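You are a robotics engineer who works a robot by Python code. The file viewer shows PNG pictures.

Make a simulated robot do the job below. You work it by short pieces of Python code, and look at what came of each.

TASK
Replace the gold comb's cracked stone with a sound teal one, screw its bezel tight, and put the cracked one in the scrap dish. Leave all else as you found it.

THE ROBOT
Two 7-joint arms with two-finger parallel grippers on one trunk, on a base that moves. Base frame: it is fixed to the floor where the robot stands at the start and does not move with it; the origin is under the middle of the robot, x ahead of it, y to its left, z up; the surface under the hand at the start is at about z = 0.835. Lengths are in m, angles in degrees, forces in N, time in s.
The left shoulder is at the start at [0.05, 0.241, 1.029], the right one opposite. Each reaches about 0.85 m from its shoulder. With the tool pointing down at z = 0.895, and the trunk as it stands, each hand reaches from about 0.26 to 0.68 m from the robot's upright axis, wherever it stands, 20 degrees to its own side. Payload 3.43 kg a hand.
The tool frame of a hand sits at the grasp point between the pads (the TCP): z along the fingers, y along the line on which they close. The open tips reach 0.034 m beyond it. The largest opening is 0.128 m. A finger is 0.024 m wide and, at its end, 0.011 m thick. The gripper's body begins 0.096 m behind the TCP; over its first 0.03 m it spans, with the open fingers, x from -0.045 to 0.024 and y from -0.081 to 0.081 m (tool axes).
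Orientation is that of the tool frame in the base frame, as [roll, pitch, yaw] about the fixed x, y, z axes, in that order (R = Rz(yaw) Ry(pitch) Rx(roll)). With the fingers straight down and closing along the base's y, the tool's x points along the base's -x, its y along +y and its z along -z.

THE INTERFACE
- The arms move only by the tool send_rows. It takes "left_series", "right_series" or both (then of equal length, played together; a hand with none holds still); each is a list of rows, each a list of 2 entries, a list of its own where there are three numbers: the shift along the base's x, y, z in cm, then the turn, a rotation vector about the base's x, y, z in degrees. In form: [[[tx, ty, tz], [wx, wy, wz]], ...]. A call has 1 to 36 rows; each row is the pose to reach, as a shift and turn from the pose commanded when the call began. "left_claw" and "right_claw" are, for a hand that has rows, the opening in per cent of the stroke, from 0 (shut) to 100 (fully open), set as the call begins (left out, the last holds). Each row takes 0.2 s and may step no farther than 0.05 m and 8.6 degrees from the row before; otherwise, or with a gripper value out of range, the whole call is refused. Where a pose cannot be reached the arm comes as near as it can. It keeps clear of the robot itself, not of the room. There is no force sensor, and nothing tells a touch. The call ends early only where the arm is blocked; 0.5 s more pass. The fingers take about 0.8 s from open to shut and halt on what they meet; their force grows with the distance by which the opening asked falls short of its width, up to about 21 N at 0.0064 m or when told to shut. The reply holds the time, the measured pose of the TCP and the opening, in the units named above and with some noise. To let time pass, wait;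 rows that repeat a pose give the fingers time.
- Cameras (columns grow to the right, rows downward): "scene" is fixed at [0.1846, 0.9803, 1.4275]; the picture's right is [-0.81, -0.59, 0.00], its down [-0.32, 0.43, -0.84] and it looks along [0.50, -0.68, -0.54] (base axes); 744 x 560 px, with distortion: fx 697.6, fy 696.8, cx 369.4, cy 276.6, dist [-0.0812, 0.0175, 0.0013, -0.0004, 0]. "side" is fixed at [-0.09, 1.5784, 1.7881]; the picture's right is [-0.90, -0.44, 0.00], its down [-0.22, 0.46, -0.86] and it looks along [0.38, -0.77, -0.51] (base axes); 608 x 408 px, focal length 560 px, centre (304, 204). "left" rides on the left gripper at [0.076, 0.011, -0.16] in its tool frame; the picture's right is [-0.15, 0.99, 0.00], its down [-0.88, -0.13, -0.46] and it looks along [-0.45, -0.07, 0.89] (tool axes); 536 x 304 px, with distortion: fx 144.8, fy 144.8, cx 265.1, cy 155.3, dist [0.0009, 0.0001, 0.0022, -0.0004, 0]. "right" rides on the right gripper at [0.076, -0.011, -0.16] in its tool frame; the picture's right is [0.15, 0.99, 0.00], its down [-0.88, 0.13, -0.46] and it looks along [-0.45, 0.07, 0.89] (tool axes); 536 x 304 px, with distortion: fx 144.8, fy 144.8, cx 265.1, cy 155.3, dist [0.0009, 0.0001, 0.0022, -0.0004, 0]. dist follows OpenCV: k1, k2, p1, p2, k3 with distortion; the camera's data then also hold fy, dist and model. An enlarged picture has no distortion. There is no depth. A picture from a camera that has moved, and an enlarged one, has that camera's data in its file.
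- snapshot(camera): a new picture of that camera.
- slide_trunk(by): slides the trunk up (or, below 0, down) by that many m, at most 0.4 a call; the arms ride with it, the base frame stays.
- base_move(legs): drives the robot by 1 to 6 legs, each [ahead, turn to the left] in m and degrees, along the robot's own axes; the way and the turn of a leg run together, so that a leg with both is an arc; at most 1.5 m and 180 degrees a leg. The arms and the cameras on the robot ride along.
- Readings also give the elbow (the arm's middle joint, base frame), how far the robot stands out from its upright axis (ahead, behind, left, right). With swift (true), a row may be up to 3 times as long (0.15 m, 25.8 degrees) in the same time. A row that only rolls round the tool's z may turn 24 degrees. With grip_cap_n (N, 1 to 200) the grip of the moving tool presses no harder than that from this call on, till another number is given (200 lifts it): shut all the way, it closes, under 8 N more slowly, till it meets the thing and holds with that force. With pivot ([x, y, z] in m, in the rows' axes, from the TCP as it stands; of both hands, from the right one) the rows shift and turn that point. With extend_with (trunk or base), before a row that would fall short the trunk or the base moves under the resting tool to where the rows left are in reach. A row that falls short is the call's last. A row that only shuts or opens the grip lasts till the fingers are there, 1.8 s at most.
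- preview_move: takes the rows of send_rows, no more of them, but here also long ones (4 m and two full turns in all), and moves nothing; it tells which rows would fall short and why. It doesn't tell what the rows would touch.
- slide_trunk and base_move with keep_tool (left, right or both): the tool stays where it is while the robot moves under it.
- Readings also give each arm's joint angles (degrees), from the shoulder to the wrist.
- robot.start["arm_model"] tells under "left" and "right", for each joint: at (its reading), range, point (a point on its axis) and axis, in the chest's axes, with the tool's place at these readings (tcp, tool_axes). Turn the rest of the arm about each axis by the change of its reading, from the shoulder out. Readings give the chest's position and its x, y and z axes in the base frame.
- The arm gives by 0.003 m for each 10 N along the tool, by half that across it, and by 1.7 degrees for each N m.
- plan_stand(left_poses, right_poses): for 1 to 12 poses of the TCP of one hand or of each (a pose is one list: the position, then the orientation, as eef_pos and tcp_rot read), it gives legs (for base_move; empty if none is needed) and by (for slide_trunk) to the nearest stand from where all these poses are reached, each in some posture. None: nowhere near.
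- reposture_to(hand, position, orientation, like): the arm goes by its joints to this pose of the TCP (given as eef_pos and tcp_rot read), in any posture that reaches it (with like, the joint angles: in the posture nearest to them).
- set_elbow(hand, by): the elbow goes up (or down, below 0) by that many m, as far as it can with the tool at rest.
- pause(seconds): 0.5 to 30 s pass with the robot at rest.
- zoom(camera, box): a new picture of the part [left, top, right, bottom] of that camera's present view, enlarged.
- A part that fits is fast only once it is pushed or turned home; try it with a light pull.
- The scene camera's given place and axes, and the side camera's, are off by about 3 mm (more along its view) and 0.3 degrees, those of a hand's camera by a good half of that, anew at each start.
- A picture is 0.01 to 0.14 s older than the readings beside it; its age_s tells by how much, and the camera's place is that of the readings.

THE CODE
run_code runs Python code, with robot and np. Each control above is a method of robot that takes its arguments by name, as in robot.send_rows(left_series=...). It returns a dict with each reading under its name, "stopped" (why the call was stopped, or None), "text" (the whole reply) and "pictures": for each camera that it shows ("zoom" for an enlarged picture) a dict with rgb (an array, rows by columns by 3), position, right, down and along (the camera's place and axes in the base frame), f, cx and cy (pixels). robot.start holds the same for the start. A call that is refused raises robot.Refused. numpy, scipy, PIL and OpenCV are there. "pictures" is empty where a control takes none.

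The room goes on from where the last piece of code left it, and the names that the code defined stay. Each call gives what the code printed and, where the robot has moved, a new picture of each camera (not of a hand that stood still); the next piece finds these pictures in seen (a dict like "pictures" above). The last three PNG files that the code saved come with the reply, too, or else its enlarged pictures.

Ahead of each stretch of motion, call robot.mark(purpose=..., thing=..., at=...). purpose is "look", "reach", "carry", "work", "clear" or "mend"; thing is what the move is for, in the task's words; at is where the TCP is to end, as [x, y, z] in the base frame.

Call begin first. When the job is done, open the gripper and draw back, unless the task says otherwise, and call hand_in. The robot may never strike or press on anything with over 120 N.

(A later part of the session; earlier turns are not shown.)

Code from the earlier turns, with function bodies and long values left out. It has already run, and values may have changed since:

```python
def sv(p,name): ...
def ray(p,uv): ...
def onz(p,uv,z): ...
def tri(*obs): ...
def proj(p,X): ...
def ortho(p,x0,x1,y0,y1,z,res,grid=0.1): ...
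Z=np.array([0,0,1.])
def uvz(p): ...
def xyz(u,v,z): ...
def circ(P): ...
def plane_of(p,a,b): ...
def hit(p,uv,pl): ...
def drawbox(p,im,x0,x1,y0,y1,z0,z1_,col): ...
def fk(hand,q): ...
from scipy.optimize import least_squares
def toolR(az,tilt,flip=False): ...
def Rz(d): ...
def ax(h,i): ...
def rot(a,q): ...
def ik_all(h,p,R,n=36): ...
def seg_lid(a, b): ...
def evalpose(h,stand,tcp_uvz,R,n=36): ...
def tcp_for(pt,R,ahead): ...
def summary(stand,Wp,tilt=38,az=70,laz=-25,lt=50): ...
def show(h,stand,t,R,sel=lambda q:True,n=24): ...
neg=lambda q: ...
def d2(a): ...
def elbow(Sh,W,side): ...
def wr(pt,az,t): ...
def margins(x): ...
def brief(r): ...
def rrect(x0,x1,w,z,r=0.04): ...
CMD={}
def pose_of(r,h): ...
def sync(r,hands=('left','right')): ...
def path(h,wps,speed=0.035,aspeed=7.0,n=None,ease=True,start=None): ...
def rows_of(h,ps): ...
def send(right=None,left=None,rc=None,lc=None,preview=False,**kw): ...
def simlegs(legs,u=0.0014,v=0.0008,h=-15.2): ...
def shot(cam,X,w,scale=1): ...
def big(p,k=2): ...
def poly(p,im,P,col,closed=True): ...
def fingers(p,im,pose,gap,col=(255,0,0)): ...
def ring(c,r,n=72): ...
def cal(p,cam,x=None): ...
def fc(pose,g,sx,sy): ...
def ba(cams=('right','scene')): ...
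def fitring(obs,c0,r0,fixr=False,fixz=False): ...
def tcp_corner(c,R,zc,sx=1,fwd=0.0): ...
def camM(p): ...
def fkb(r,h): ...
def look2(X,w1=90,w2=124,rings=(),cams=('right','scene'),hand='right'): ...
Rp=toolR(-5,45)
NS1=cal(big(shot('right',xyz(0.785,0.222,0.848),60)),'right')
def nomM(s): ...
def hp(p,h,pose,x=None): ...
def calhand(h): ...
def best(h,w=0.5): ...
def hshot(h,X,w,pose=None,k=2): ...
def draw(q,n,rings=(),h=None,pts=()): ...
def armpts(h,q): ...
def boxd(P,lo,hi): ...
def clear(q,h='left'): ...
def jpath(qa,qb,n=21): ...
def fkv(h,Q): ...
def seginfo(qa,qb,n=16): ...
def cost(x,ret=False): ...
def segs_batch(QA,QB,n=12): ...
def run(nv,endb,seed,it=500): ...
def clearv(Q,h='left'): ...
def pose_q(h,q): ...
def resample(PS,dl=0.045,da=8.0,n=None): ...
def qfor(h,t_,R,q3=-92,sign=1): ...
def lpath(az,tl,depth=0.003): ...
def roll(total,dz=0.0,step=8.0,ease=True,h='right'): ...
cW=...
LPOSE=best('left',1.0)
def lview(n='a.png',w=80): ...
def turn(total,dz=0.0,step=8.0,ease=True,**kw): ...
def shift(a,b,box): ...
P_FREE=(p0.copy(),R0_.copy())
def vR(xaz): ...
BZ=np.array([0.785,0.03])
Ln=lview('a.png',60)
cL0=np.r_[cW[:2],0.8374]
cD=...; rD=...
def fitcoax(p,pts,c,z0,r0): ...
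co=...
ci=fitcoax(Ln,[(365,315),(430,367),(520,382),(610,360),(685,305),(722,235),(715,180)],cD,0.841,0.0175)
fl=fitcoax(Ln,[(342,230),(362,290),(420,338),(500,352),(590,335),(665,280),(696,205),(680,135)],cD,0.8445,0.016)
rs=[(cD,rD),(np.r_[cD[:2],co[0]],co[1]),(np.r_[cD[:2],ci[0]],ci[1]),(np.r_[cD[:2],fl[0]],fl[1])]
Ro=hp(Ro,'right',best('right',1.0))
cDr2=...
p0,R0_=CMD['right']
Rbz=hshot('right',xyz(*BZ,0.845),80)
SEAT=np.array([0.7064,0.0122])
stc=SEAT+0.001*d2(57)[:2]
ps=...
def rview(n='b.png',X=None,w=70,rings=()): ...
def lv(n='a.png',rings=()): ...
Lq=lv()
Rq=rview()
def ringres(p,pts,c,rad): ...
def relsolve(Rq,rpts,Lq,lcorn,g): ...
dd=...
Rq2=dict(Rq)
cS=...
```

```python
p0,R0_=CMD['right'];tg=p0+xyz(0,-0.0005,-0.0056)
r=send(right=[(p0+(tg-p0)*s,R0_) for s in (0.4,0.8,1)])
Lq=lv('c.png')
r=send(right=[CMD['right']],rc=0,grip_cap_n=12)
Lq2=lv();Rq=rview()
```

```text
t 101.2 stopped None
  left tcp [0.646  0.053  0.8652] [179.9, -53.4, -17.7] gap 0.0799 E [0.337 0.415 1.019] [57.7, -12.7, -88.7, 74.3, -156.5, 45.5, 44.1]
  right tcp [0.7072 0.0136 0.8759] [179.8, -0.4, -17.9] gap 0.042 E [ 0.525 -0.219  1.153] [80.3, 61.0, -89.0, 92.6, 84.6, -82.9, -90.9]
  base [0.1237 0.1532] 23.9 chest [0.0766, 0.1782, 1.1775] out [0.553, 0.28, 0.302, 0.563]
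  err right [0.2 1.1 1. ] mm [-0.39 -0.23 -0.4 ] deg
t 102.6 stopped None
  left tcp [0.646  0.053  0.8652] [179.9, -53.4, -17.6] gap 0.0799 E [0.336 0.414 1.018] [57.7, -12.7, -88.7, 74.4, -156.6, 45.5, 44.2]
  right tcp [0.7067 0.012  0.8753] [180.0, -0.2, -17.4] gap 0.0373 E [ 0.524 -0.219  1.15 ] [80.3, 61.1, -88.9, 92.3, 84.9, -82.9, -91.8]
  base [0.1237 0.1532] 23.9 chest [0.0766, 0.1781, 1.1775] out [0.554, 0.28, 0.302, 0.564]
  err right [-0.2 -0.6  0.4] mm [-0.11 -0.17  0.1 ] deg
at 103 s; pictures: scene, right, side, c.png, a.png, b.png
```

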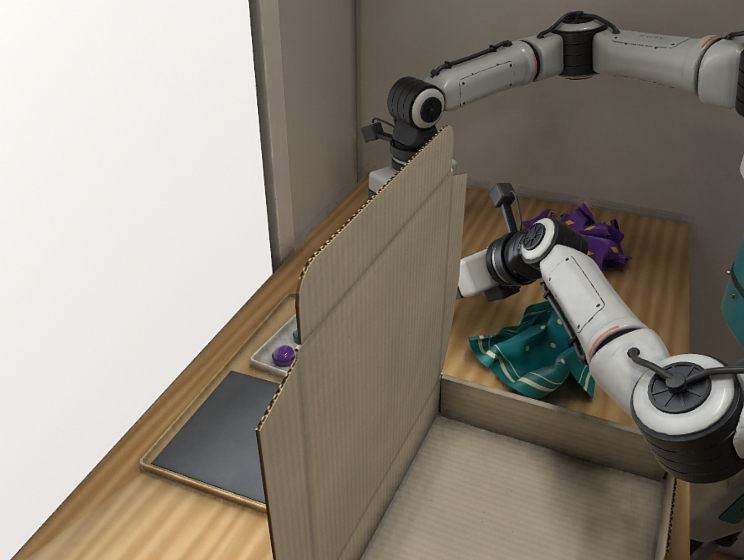

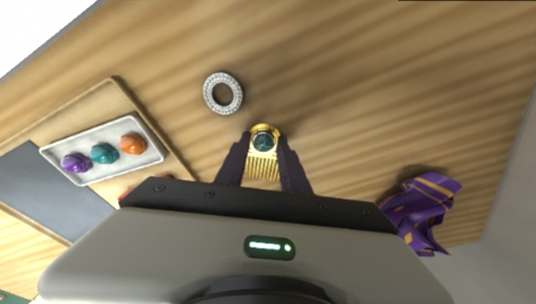

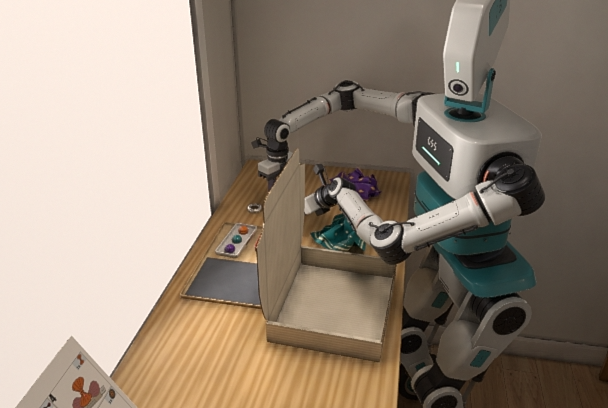

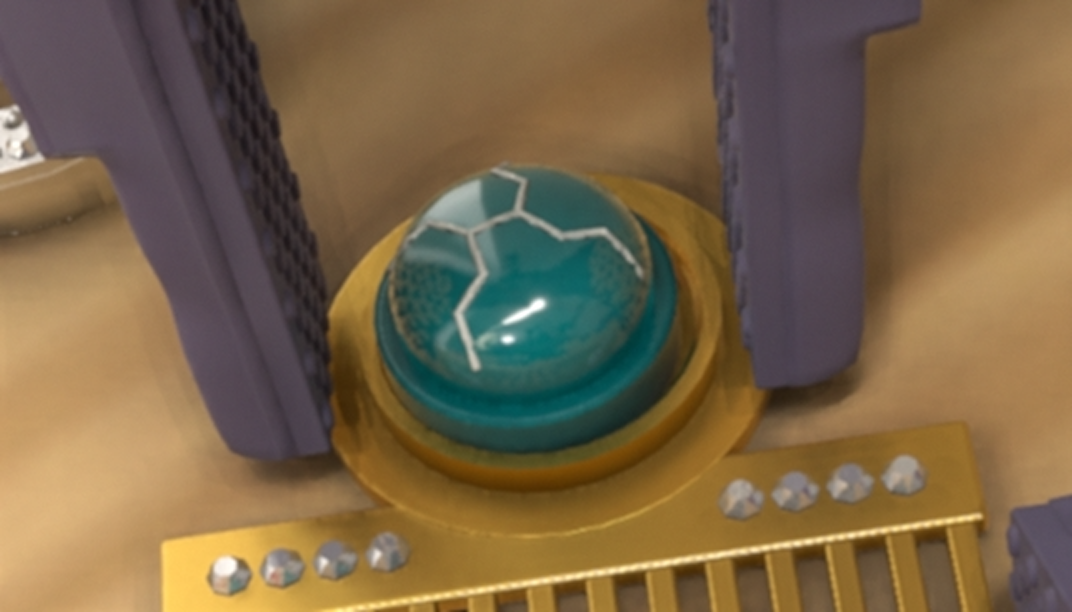

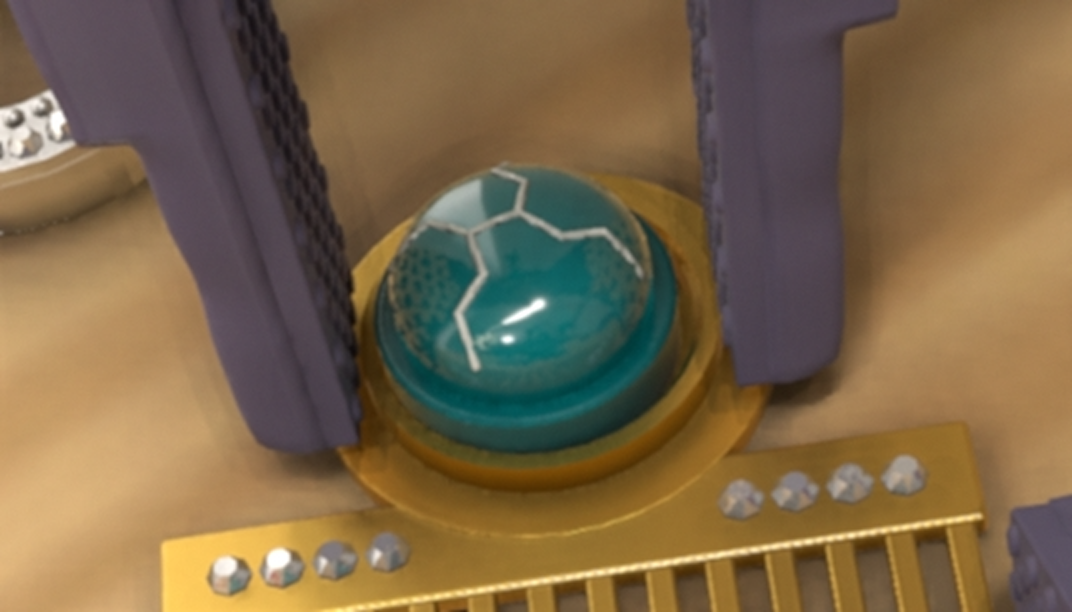

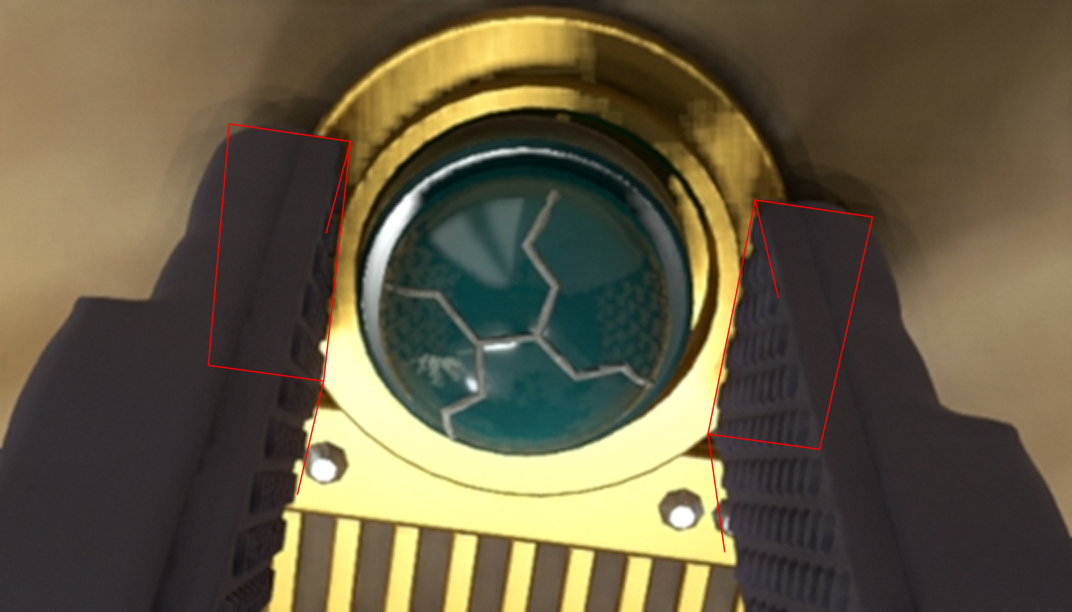

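```python
robot.mark(purpose='mend',thing='cracked stone',at=(CMD['right'][0]+0.0015*Z).tolist())
p0,R0_=CMD['right']
r=send(right=[(p0,R0_)],rc=33)
r=send(right=[(p0+0.0016*Z,R0_)])
r=send(right=[CMD['right']],rc=0,grip_cap_n=12)
Lq2=lv();Rq=rview()
```

```text
t 103.9 stopped None
  left tcp [0.646  0.053  0.8652] [179.9, -53.4, -17.6] gap 0.0799 E [0.335 0.414 1.022] [57.7, -12.7, -88.7, 74.3, -156.5, 45.5, 44.1]
  right tcp [0.7064 0.0126 0.875 ] [180.0, -0.3, -17.4] gap 0.0428 E [ 0.524 -0.219  1.15 ] [80.2, 61.1, -88.9, 92.5, 84.8, -82.8, -91.5]
  base [0.1237 0.1532] 23.9 chest [0.0766, 0.1782, 1.1775] out [0.553, 0.28, 0.302, 0.564]
  err right [-0.6  0.1  0.1] mm [-0.16 -0.25  0.1 ] deg
t 104.5 stopped None
  left tcp [0.646  0.053  0.8652] [179.9, -53.4, -17.6] gap 0.0799 E [0.335 0.414 1.022] [57.7, -12.7, -88.7, 74.4, -156.5, 45.5, 44.1]
  right tcp [0.707  0.0135 0.8769] [180.0, -0.3, -17.4] gap 0.0428 E [ 0.523 -0.222  1.15 ] [80.4, 61.0, -88.8, 92.4, 84.9, -83.1, -91.6]
  base [0.1237 0.1532] 23.9 chest [0.0766, 0.1782, 1.1775] out [0.554, 0.28, 0.302, 0.563]
  err right [0.1 1.  0.4] mm [-0.16 -0.25  0.1 ] deg
t 105.9 stopped None
  left tcp [0.646  0.053  0.8652] [179.9, -53.4, -17.6] gap 0.0799 E [0.335 0.414 1.022] [57.7, -12.7, -88.7, 74.3, -156.5, 45.5, 44.1]
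  right tcp [0.7068 0.0133 0.8774] [179.9, -0.3, -17.3] gap 0.0304 E [ 0.521 -0.219  1.15 ] [80.4, 61.1, -88.7, 92.5, 84.8, -83.1, -91.5]
  base [0.1237 0.1532] 23.9 chest [0.0766, 0.1782, 1.1775] out [0.553, 0.28, 0.302, 0.564]
  err right [-0.2  0.8  0.9] mm [-0.25 -0.2   0.2 ] deg
at 106 s; pictures: scene, right, side, a.png, b.png
```

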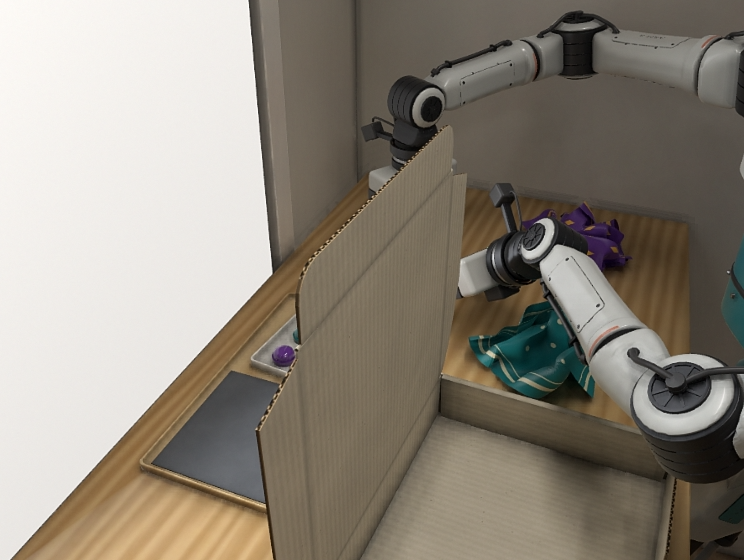

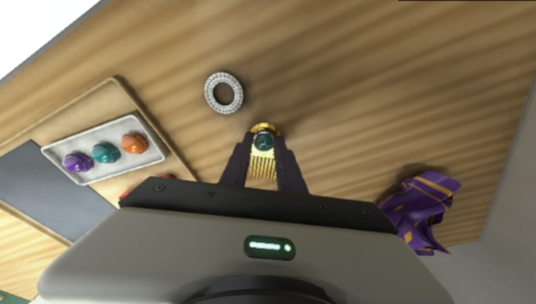

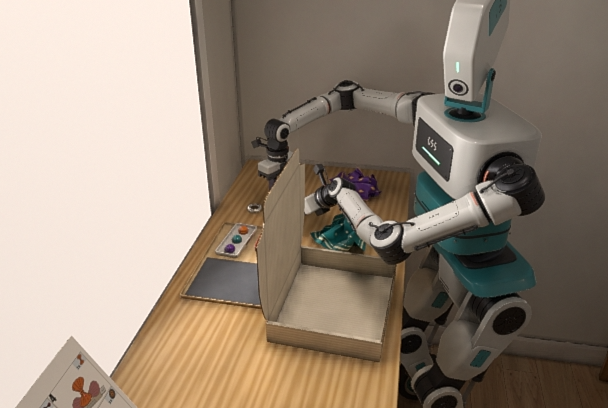

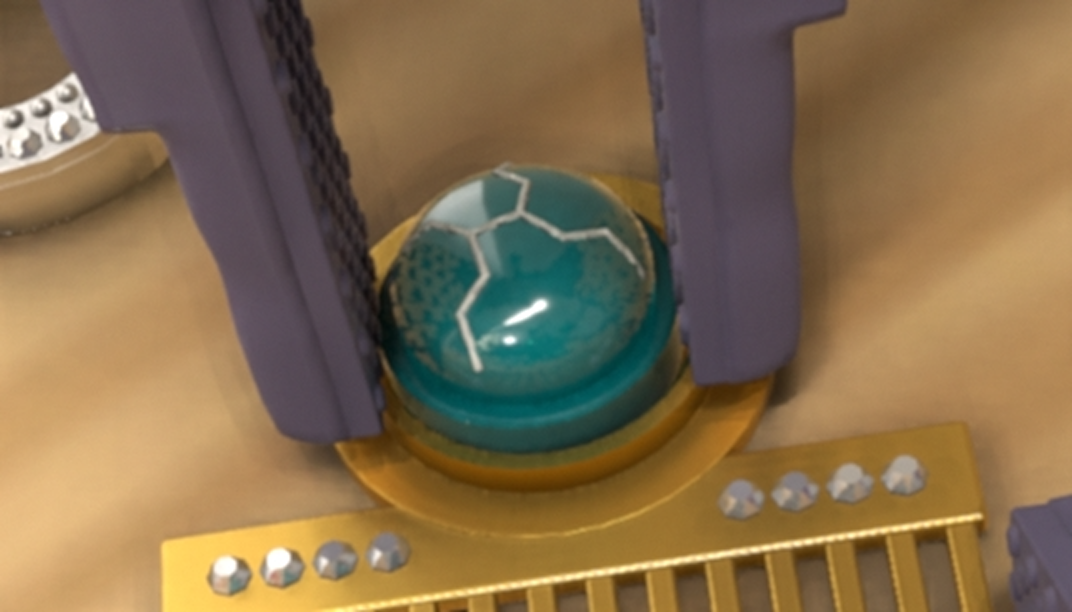

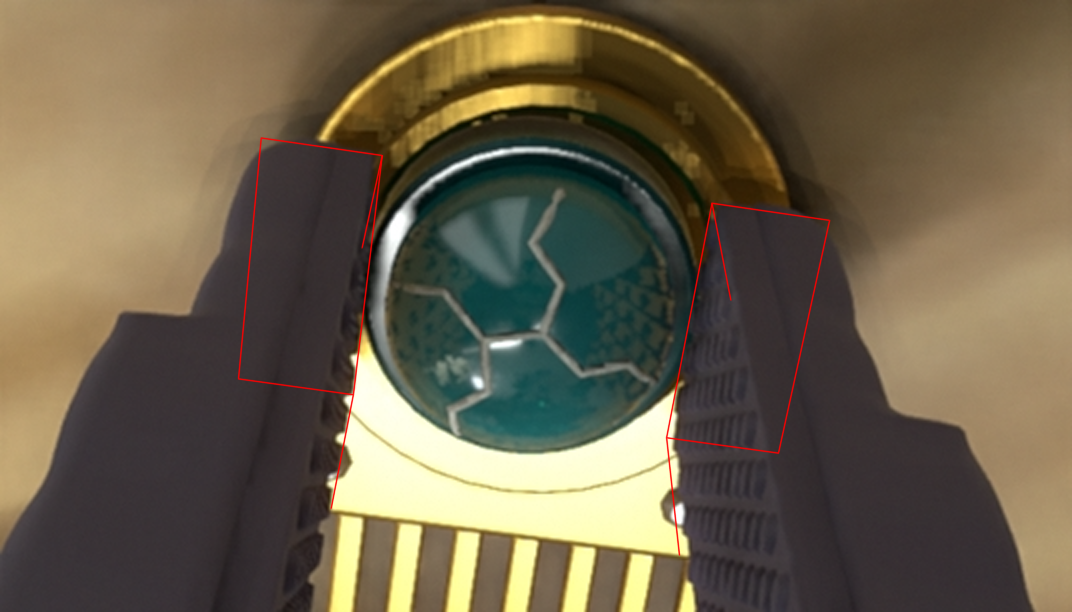

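```python
P_STONE=(CMD['right'][0].copy(),CMD['right'][1].copy());L_REF,R_REF=Lq2,Rq
pu=uvz(P_STONE[0]);print(pu)
DP=np.array([0.686,0.213])
ps=path('right',[(tuple(pu+[0,0,0.008]),vR(327),0.005),(tuple(pu+[0.004,0.004,0.035]),vR(329),0.015),((0.725,0.10,0.92),vR(345)),((0.692,0.20,0.917),vR(357)),((*DP,0.905),vR(357),0.015)],speed=0.03)
dn=path('right',[((*DP,pu[2]+0.003),vR(357),0.007)],start=ps[-1])
t=send(right=ps+dn,preview=True)
if 'every row is in reach' in t:
    robot.mark(purpose='carry',thing='cracked stone',at=xyz(*DP,pu[2]+0.003).tolist())
    r=send(right=ps)
    q=hshot('right',xyz(*DP,0.85),170);draw(q,'b.png',[(xyz(*DP,0.840),0.0158)],'right');Rdish=q
    Lq=lv()
```

```text
[0.7069 0.0125 0.8765]
PREVIEW 20 every row is in reach
t 109.0 stopped None
  left tcp [0.6458 0.0526 0.8652] [179.9, -53.4, -17.7] gap 0.0799 E [0.333 0.413 1.023] [57.5, -12.7, -88.9, 74.0, -156.7, 45.1, 44.2]
  right tcp [0.6863 0.2134 0.9051] [-179.8, -0.2, 12.6] gap 0.0304 E [ 0.574 -0.067  1.153] [84.5, 30.9, -88.7, 79.1, 85.5, -87.4, -105.0]
  base [0.1237 0.1532] 23.9 chest [0.0774, 0.1796, 1.1808] out [0.636, 0.28, 0.302, 0.446]
  err right [0.3 0.4 0.1] mm [ 0.19 -0.21  0.1 ] deg
at 109 s; pictures: scene, right, side, b.png, a.png
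```

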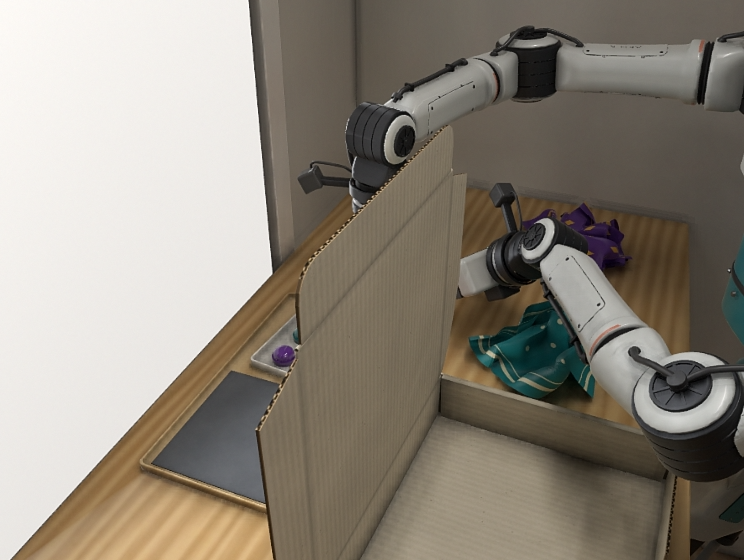

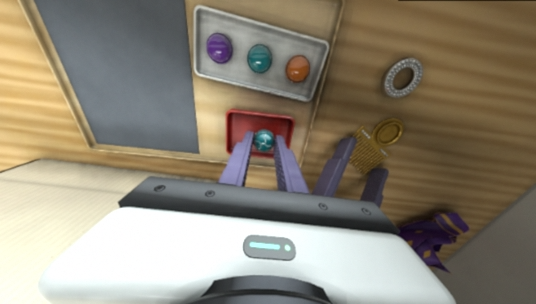

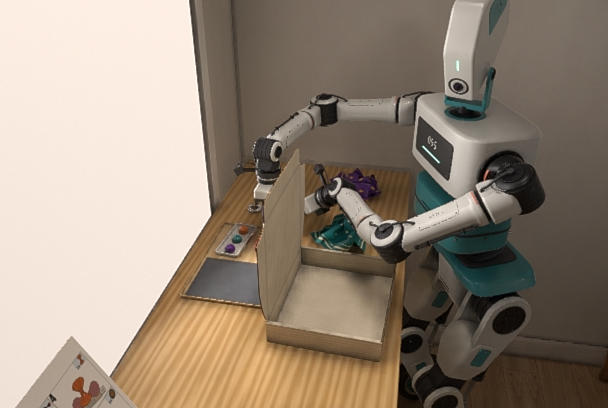

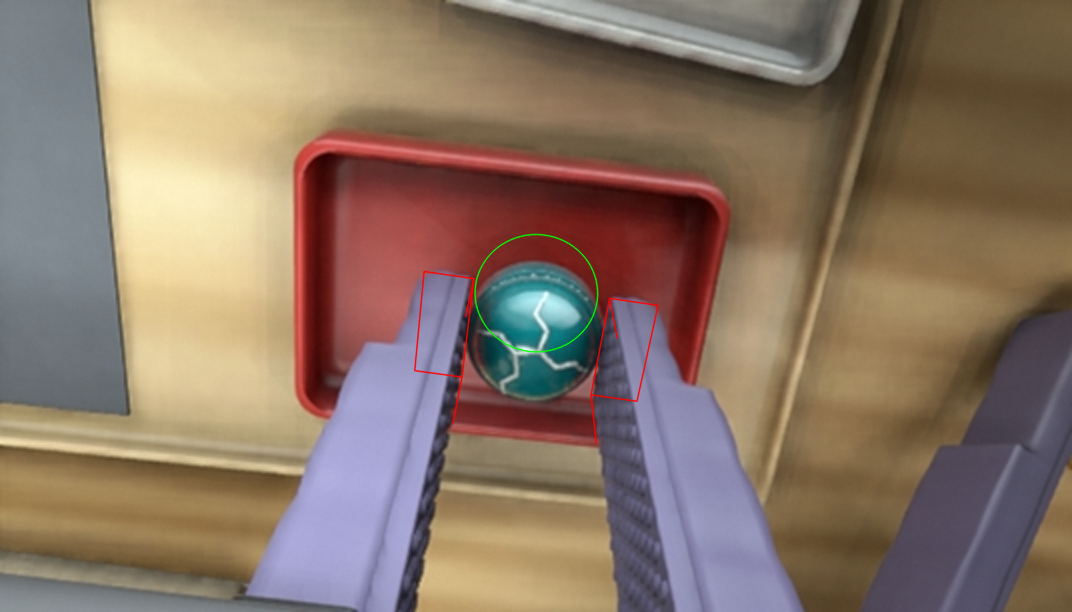

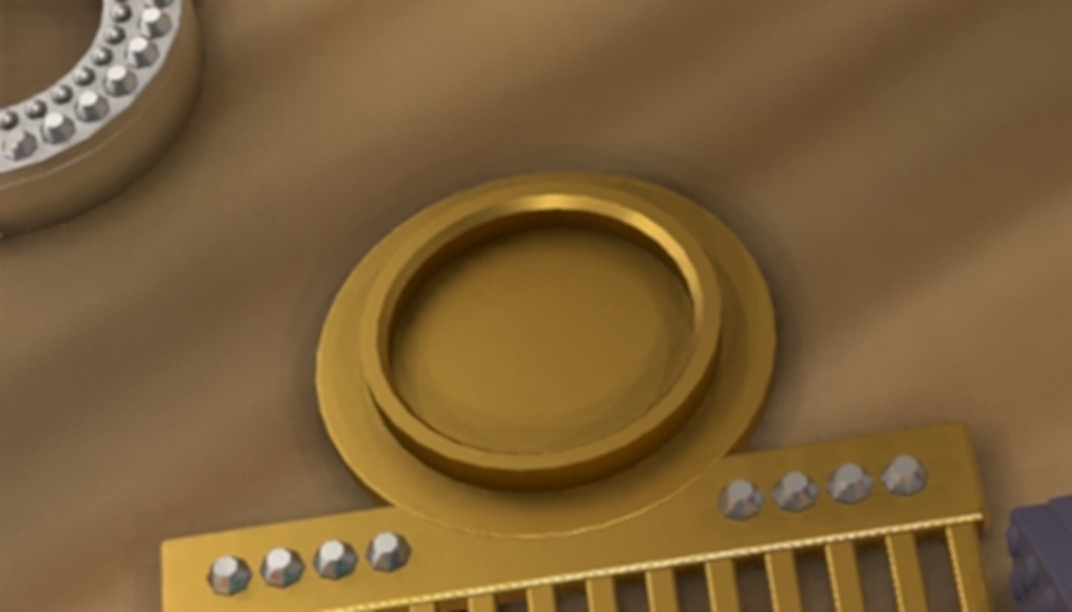

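```python
N1=hshot('right',xyz(0.785,0.222,0.846),70);draw(N1,'c.png')
dn=path('right',[((*DP,pu[2]+0.008),vR(357),0.009),((*DP,pu[2]+0.002),vR(357),0.003)])
r=send(right=dn)
N2=hshot('right',xyz(0.785,0.222,0.846),70);draw(N2,'a.png')
robot.mark(purpose='clear',thing='cracked stone',at=xyz(*DP,0.91).tolist())
r=send(right=[CMD['right']],rc=33)
q=hshot('right',xyz(*DP,0.845),100);draw(q,'b.png',[],'right')
```

```text
t 110.5 stopped None
  left tcp [0.6458 0.0526 0.8652] [179.9, -53.4, -17.7] gap 0.0799 E [0.333 0.413 1.023] [57.4, -12.8, -88.9, 73.9, -156.7, 45.1, 44.1]
  right tcp [0.6866 0.2118 0.8818] [-179.8, -0.3, 12.6] gap 0.0304 E [ 0.571 -0.067  1.144] [82.1, 30.5, -89.2, 78.1, 83.8, -85.2, -105.3]
  base [0.1237 0.1531] 23.9 chest [0.077, 0.1793, 1.1809] out [0.636, 0.28, 0.302, 0.444]
  err right [ 0.6 -1.2  3.3] mm [ 0.18 -0.31  0.1 ] deg
t 111.3 stopped None
  left tcp [0.6458 0.0526 0.8652] [179.9, -53.4, -17.7] gap 0.0799 E [0.335 0.413 1.02 ] [57.4, -12.7, -88.9, 74.0, -156.8, 45.1, 44.2]
  right tcp [0.6858 0.213  0.8794] [-179.8, -0.3, 12.6] gap 0.0423 E [ 0.572 -0.068  1.144] [81.9, 30.4, -89.4, 78.1, 83.7, -84.9, -105.2]
  base [0.1237 0.1532] 23.9 chest [0.0774, 0.1796, 1.1807] out [0.636, 0.28, 0.302, 0.443]
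  err right [-0.2 -0.   0.9] mm [ 0.18 -0.31  0.1 ] deg
at 111 s; pictures: scene, right, side, c.png, a.png, b.png
```

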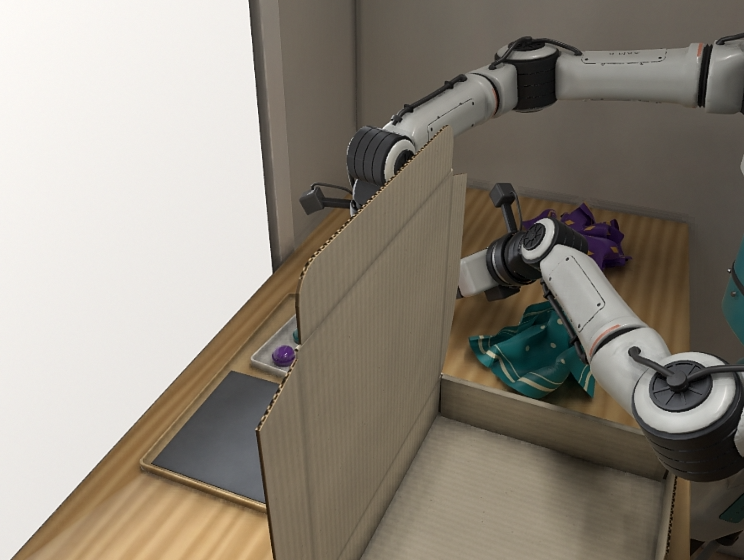

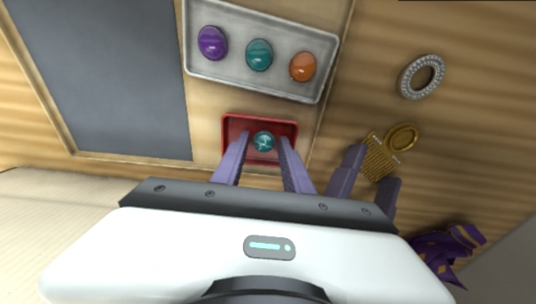

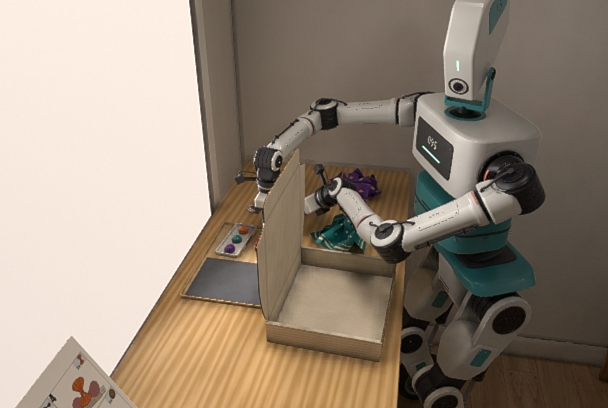

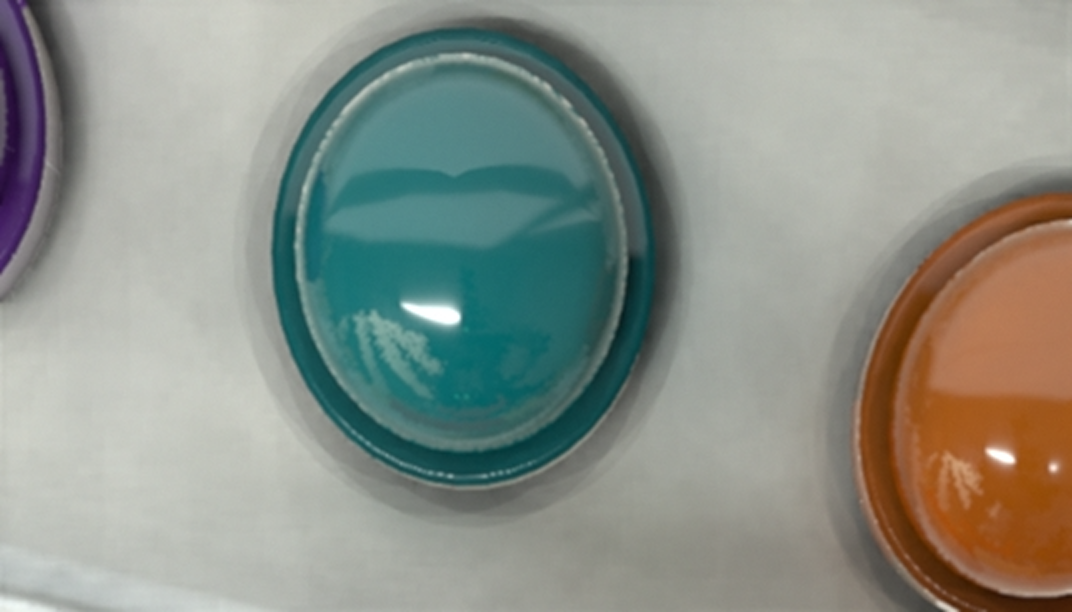

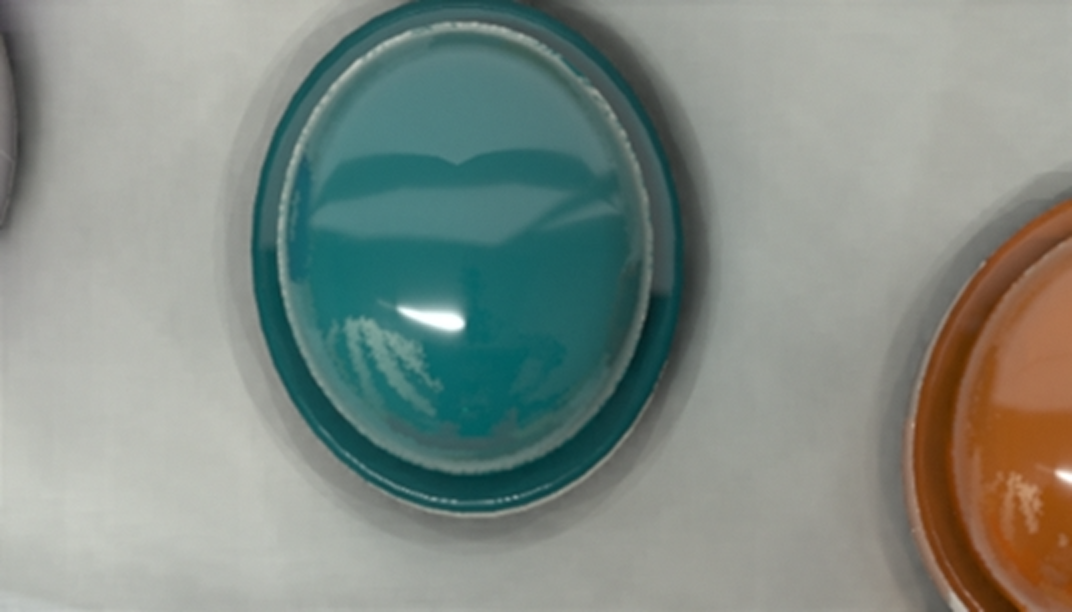

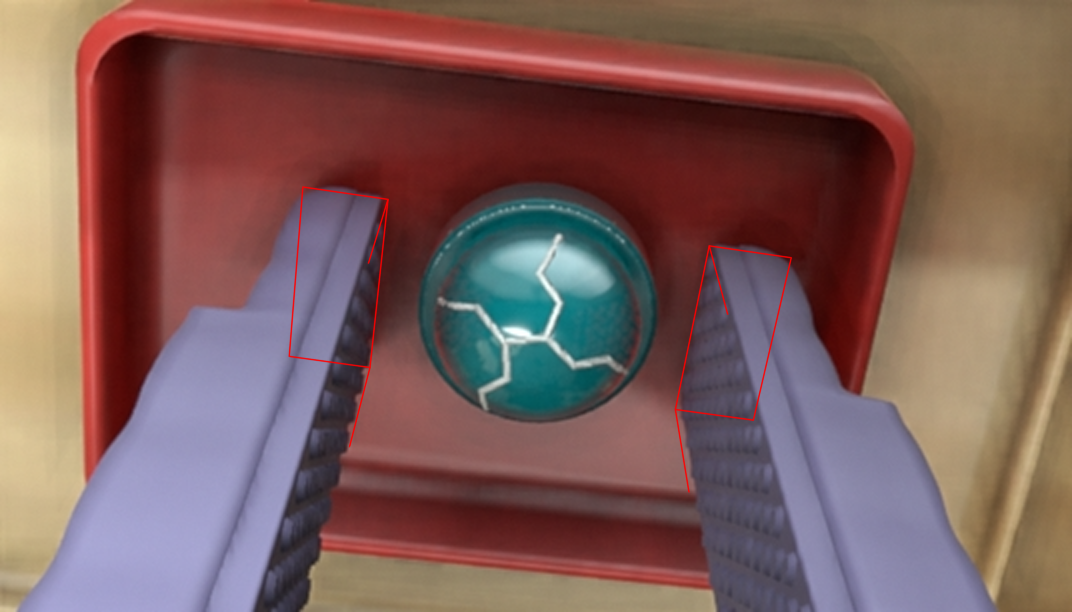

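```python
pts1=[(273,260),(290,165),(345,80),(410,37),(470,27),(540,48),(610,115),(648,200),(654,275),(628,375),(570,450),(470,488),(390,467),(320,405),(283,330)]
cN,rN=fitring([(N1,pts1)],xyz(0.785,0.222,0.8478),0.0156,fixz=True)
cN2,_=fitring([(N1,pts1)],xyz(0.785,0.222,0.8478),0.0156,fixr=True)
NS=hp(NS1,'right',(xyz(0.695,-0.0033,0.8937),Rp))
cN3,rN3=fitring([(N1,pts1),(NS,[(349,340),(380,315),(450,295),(550,283),(650,285),(710,300),(725,318)])],xyz(0.785,0.222,0.8478),0.0156)
W_=hshot('right',xyz(0.79,0.225,0.846),190)
for t in [(0,0)]: draw(W_,'a.png',[(cN,rN)],pts=[cN+s*0.032*d for s in(-1,1) for d in (xyz(*d2(a)) for a in (0,10))])
```

```text
ring [0.787  0.2281 0.8478] r 0.0157 rms mm 0.14
ring [0.7869 0.2281 0.8494] r 0.0156 rms mm 0.14
ring [0.787  0.2277 0.8498] r 0.0156 rms mm 0.64
at 111 s; pictures: a.png
```

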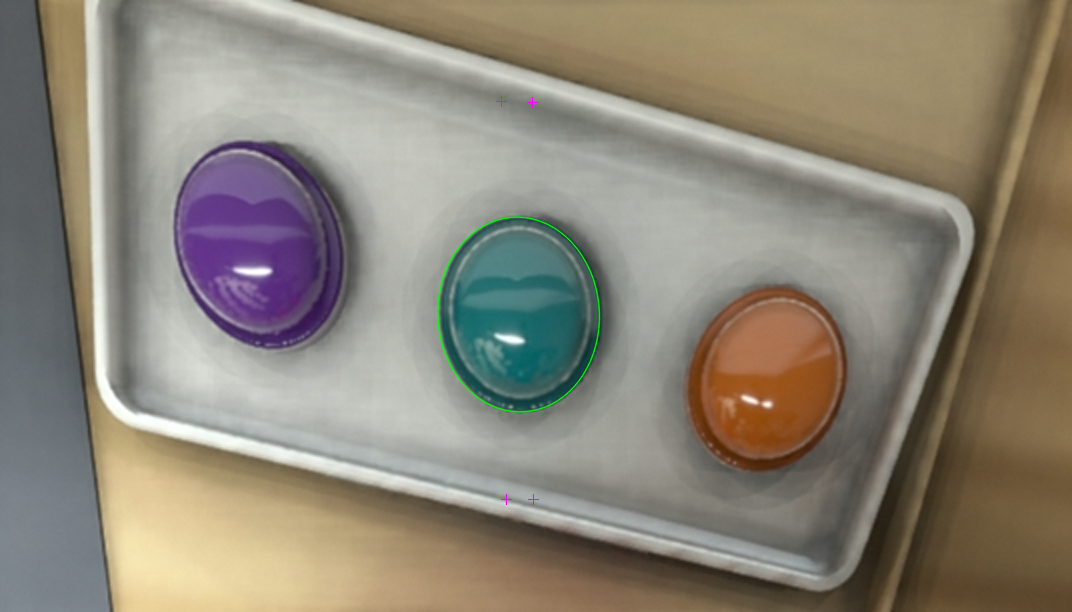

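```python
NP=uvz(cN2)[:2]-[0.0003,0.0003]
robot.mark(purpose='reach',thing='sound teal stone',at=xyz(*NP,0.881).tolist())
ps=path('right',[((*DP,0.897),vR(357),0.012),((DP[0]+0.02,DP[1]+0.003,0.909),vR(357)),((NP[0]-0.012,NP[1]-0.002,0.909),vR(356)),((*NP,0.898),vR(356),0.01),((*NP,0.887),vR(356),0.006)],speed=0.025)
r=send(right=ps,rc=30)
Rn=rview('b.png',xyz(*NP,0.849))
Ln2=hshot('left',xyz(*NP,0.85),70,pose=LPOSE);draw(Ln2,'a.png')
```

```text
t 113.9 stopped None
  left tcp [0.6458 0.0526 0.8652] [179.9, -53.4, -17.7] gap 0.0799 E [0.335 0.413 1.02 ] [57.4, -12.7, -88.9, 74.0, -156.8, 45.2, 44.2]
  right tcp [0.7861 0.2291 0.8881] [179.8, -0.3, 11.6] gap 0.038 E [0.564 0.025 1.147] [83.2, 13.5, -86.2, 36.0, 84.0, -86.0, -129.7]
  base [0.1237 0.1532] 23.9 chest [0.0774, 0.1796, 1.1808] out [0.734, 0.28, 0.302, 0.36]
  err right [-0.5  1.3  1.1] mm [-0.22 -0.29  0.1 ] deg
at 114 s; pictures: scene, right, side, b.png, a.png
```

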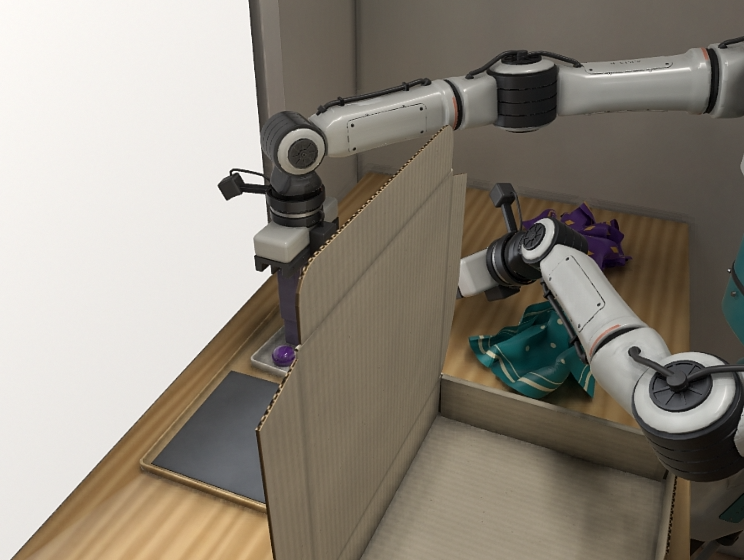

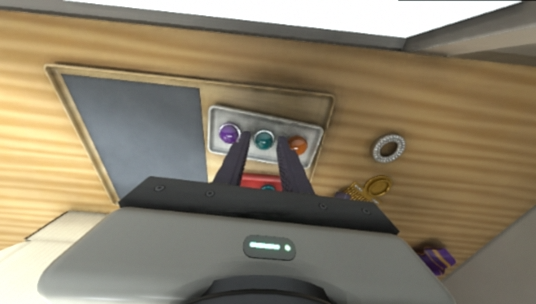

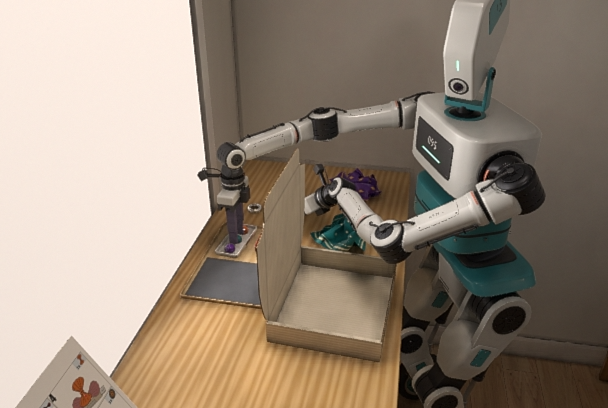

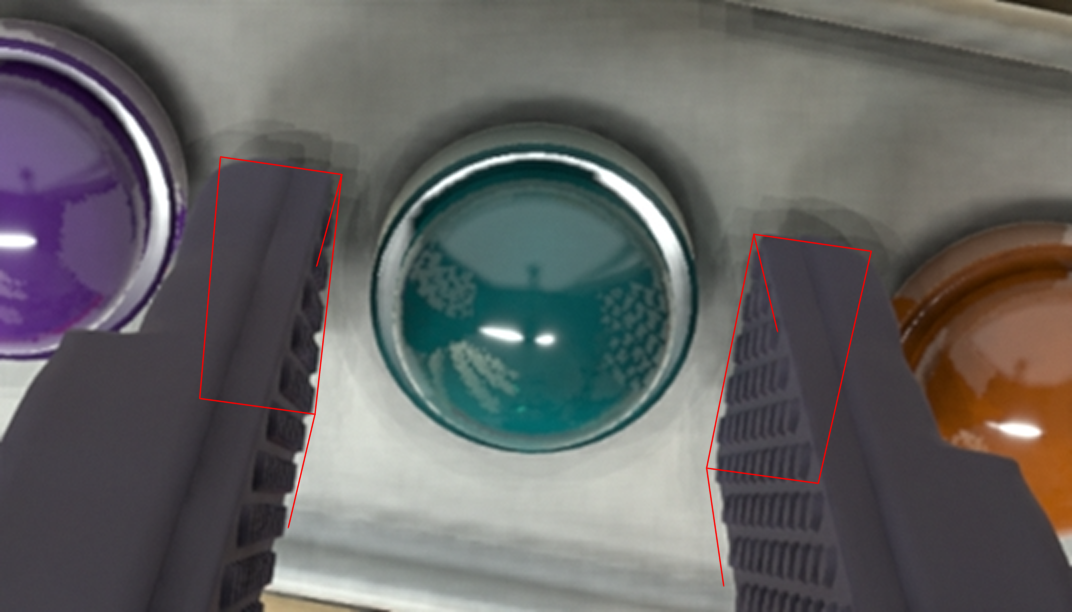

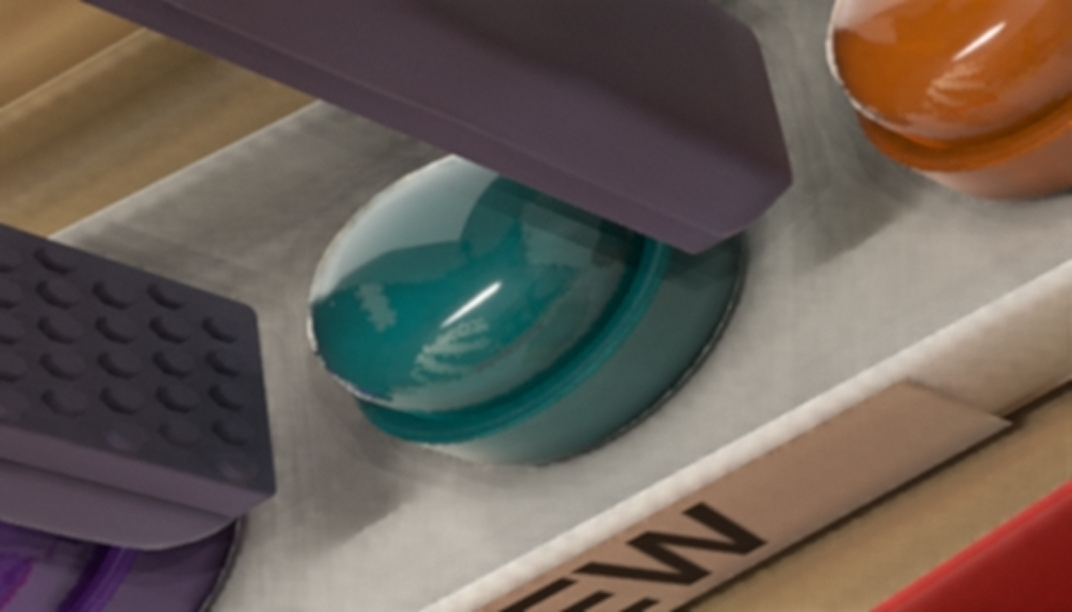

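```python
def intool(Rq,rpts,Lq,lpts,lcorn,g,rad,c0):
    t_,R_=Rq['pose']
    def res(x):
        q=dict(Lq);q['position']=Lq['position']+x[3:6];c=c0+x[:3]
        o=[ringres(Rq,rpts,c,rad+x[6])*3,ringres(q,lpts,c,rad+x[6])*3,x[3:6]/0.004,[x[6]/0.0002]]
        for (sx,sy),uv in lcorn:o.append((proj(q,t_+R_@np.array([0.012*sx,sy*(g/2+0.001),0.034]))[0]-uv)/3)
        return np.concatenate(o)
    s=least_squares(res,np.zeros(7),x_scale=1e-3);ct=R_.T@(c0+s.x[:3]-t_)
    print('in tool mm',(ct*1e3).round(2),'above tips %.2f'%(34-ct[2]*1e3),'cam shift',(s.x[3:6]*1e3).round(1),'r',rad+s.x[6],'rms %.2f'%np.sqrt(np.mean(s.fun**2)));return ct
cref=intool(R_REF,[(365,290),(388,215),(450,160),(530,143),(610,163),(672,222),(694,295),(670,375),(600,436),(525,452),(440,428),(385,368)],L_REF,[(383,335),(400,378),(450,415),(515,426),(595,410),(657,362),(679,300),(660,235)],[((-1,-1),(383,434)),((-1,1),(695,384))],0.0304,0.0156,cS)
cnew=intool(Rn,[(371,290),(392,218),(455,162),(535,143),(615,162),(678,222),(699,295),(675,378),(610,436),(535,453),(450,430),(392,370)],Ln2,[(356,402),(385,430),(440,443),(510,426),(580,385),(640,320),(668,255)],[((1,-1),(255,306)),((-1,-1),(275,493)),((-1,1),(694,254))],0.038,0.0156,cN2)
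```

```text
in tool mm [ 0.33  0.1  32.8 ] above tips 1.20 cam shift [-0.7  0.8 -1.7] r 0.015428368492996425 rms 0.52
in tool mm [ 0.72  0.22 37.93] above tips -3.93 cam shift [-1.8 -0.8 -1.2] r 0.01572349933516436 rms 0.67
at 114 s; pictures: none, as the robot has not moved
```

```python
p0,R0_=CMD['right'];tg=p0+R0_@np.array([0.0004,0.0002,0.0060])
r=send(right=[(p0+(tg-p0)*s,R0_) for s in (0.4,0.8,1)])
r=send(right=[CMD['right']],rc=0,grip_cap_n=12)
Rn2=rview('b.png',xyz(*NP,0.849))
Ln3=hshot('left',xyz(*NP,0.85),70,pose=LPOSE);draw(Ln3,'a.png')
```

```text
t 114.8 stopped None
  left tcp [0.6448 0.0511 0.8646] [179.9, -53.4, -17.7] gap 0.0799 E [0.335 0.413 1.02 ] [57.4, -12.7, -88.9, 74.0, -156.8, 45.2, 44.2]
  right tcp [0.7875 0.2282 0.8815] [179.8, -0.2, 11.6] gap 0.038 E [0.565 0.028 1.143] [82.6, 13.1, -86.1, 35.1, 83.8, -85.4, -130.2]
  base [0.1237 0.1532] 23.9 chest [0.0774, 0.1796, 1.1808] out [0.735, 0.28, 0.302, 0.36]
  err right [0.6 0.7 0.5] mm [-0.21 -0.19  0.1 ] deg
t 116.3 stopped None
  left tcp [0.6448 0.0511 0.8646] [179.9, -53.4, -17.7] gap 0.0799 E [0.335 0.413 1.02 ] [57.4, -12.7, -88.9, 74.0, -156.8, 45.1, 44.2]
  right tcp [0.7874 0.2287 0.8825] [179.7, -0.3, 11.6] gap 0.0301 E [0.565 0.028 1.143] [82.7, 13.0, -86.1, 35.1, 83.7, -85.4, -130.1]
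  base [0.1237 0.1532] 23.9 chest [0.0774, 0.1796, 1.1808] out [0.735, 0.28, 0.302, 0.36]
  err right [0.4 1.2 1.5] mm [-0.32 -0.28  0.1 ] deg
at 116 s; pictures: scene, right, side, b.png, a.png
```

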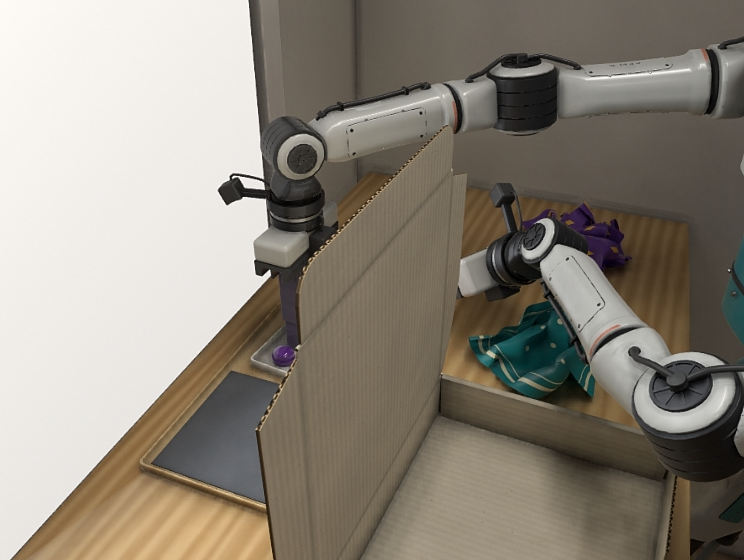

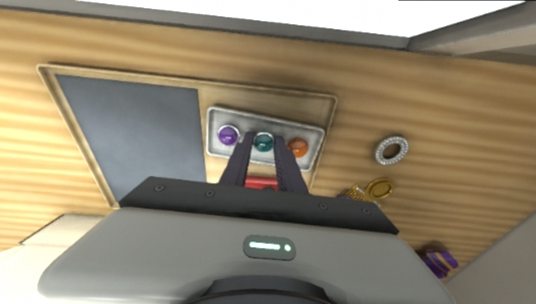

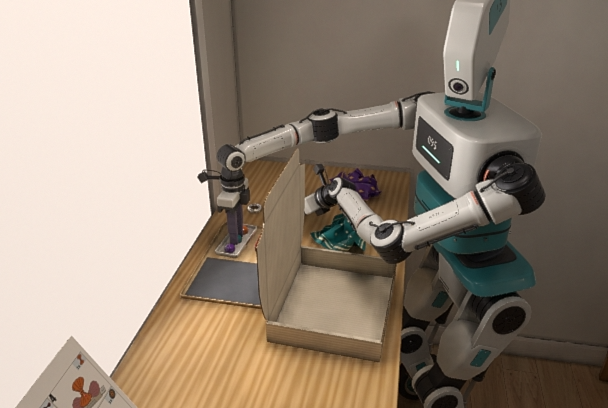

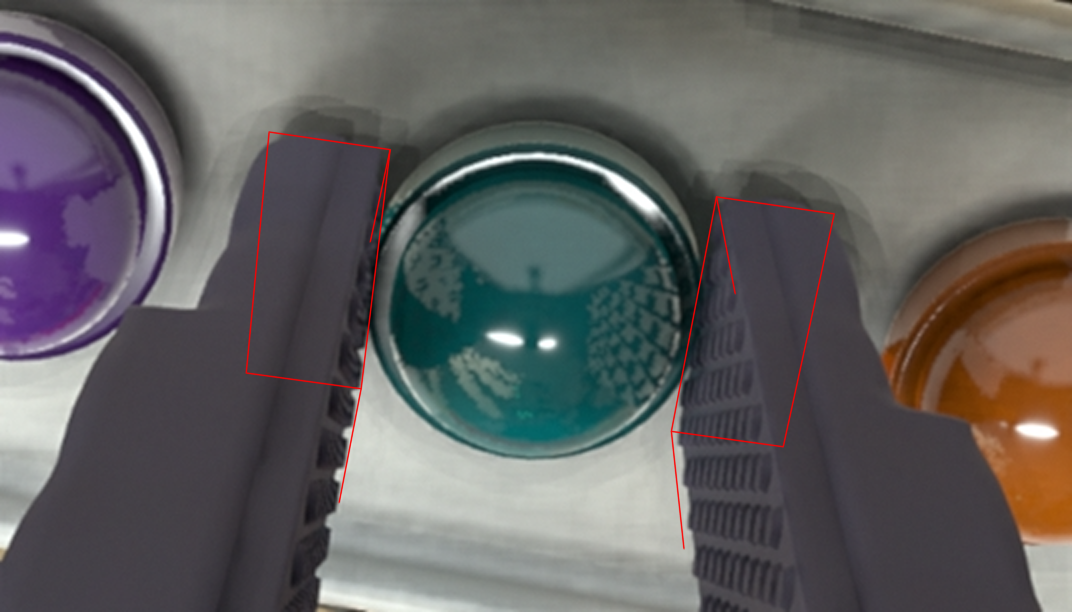

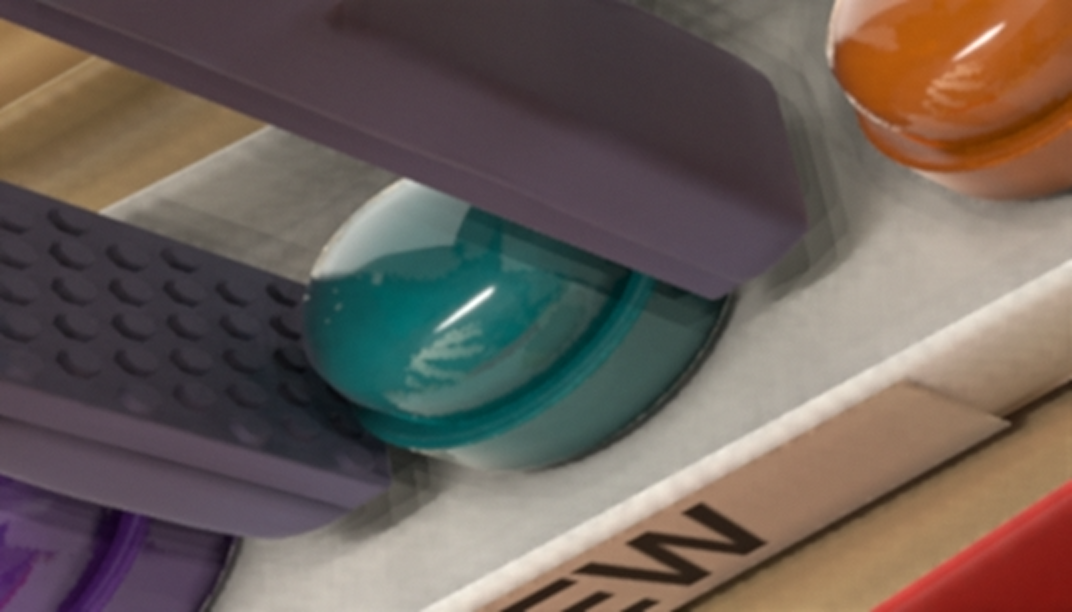

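```python
pu=uvz(CMD['right'][0]);SP=np.array([0.7072,0.0114])
robot.mark(purpose='carry',thing='sound teal stone',at=xyz(*SP,0.876).tolist())
ps=path('right',[(tuple(pu+[0,0,0.012]),vR(356),0.007),(tuple(pu+[-0.008,-0.012,0.036]),vR(354),0.018),((0.742,0.11,0.917),vR(340)),((0.712,0.025,0.908),vR(328),0.025),((*SP,0.894),vR(327),0.012),((*SP,0.883),vR(327),0.005)],speed=0.03)
r=send(right=ps)
Lq=lv(rings=[(np.r_[cD[:2],0.8412],0.017)]);Rq=rview()
```

```text
t 120.1 stopped None
  left tcp [0.6447 0.0512 0.8646] [180.0, -53.3, -17.8] gap 0.0799 E [0.334 0.411 1.018] [57.5, -12.7, -88.9, 74.1, -156.6, 45.1, 44.1]
  right tcp [0.7085 0.0124 0.8843] [179.9, 0.0, -17.5] gap 0.0301 E [ 0.52  -0.22   1.154] [80.8, 61.2, -88.5, 92.6, 85.3, -83.7, -91.6]
  base [0.1237 0.1532] 23.9 chest [0.0777, 0.179, 1.1816] out [0.553, 0.28, 0.302, 0.564]
  err right [1.3 1.  1.3] mm [-0.08  0.05  0.  ] deg
at 120 s; pictures: scene, right, side, a.png, b.png
```

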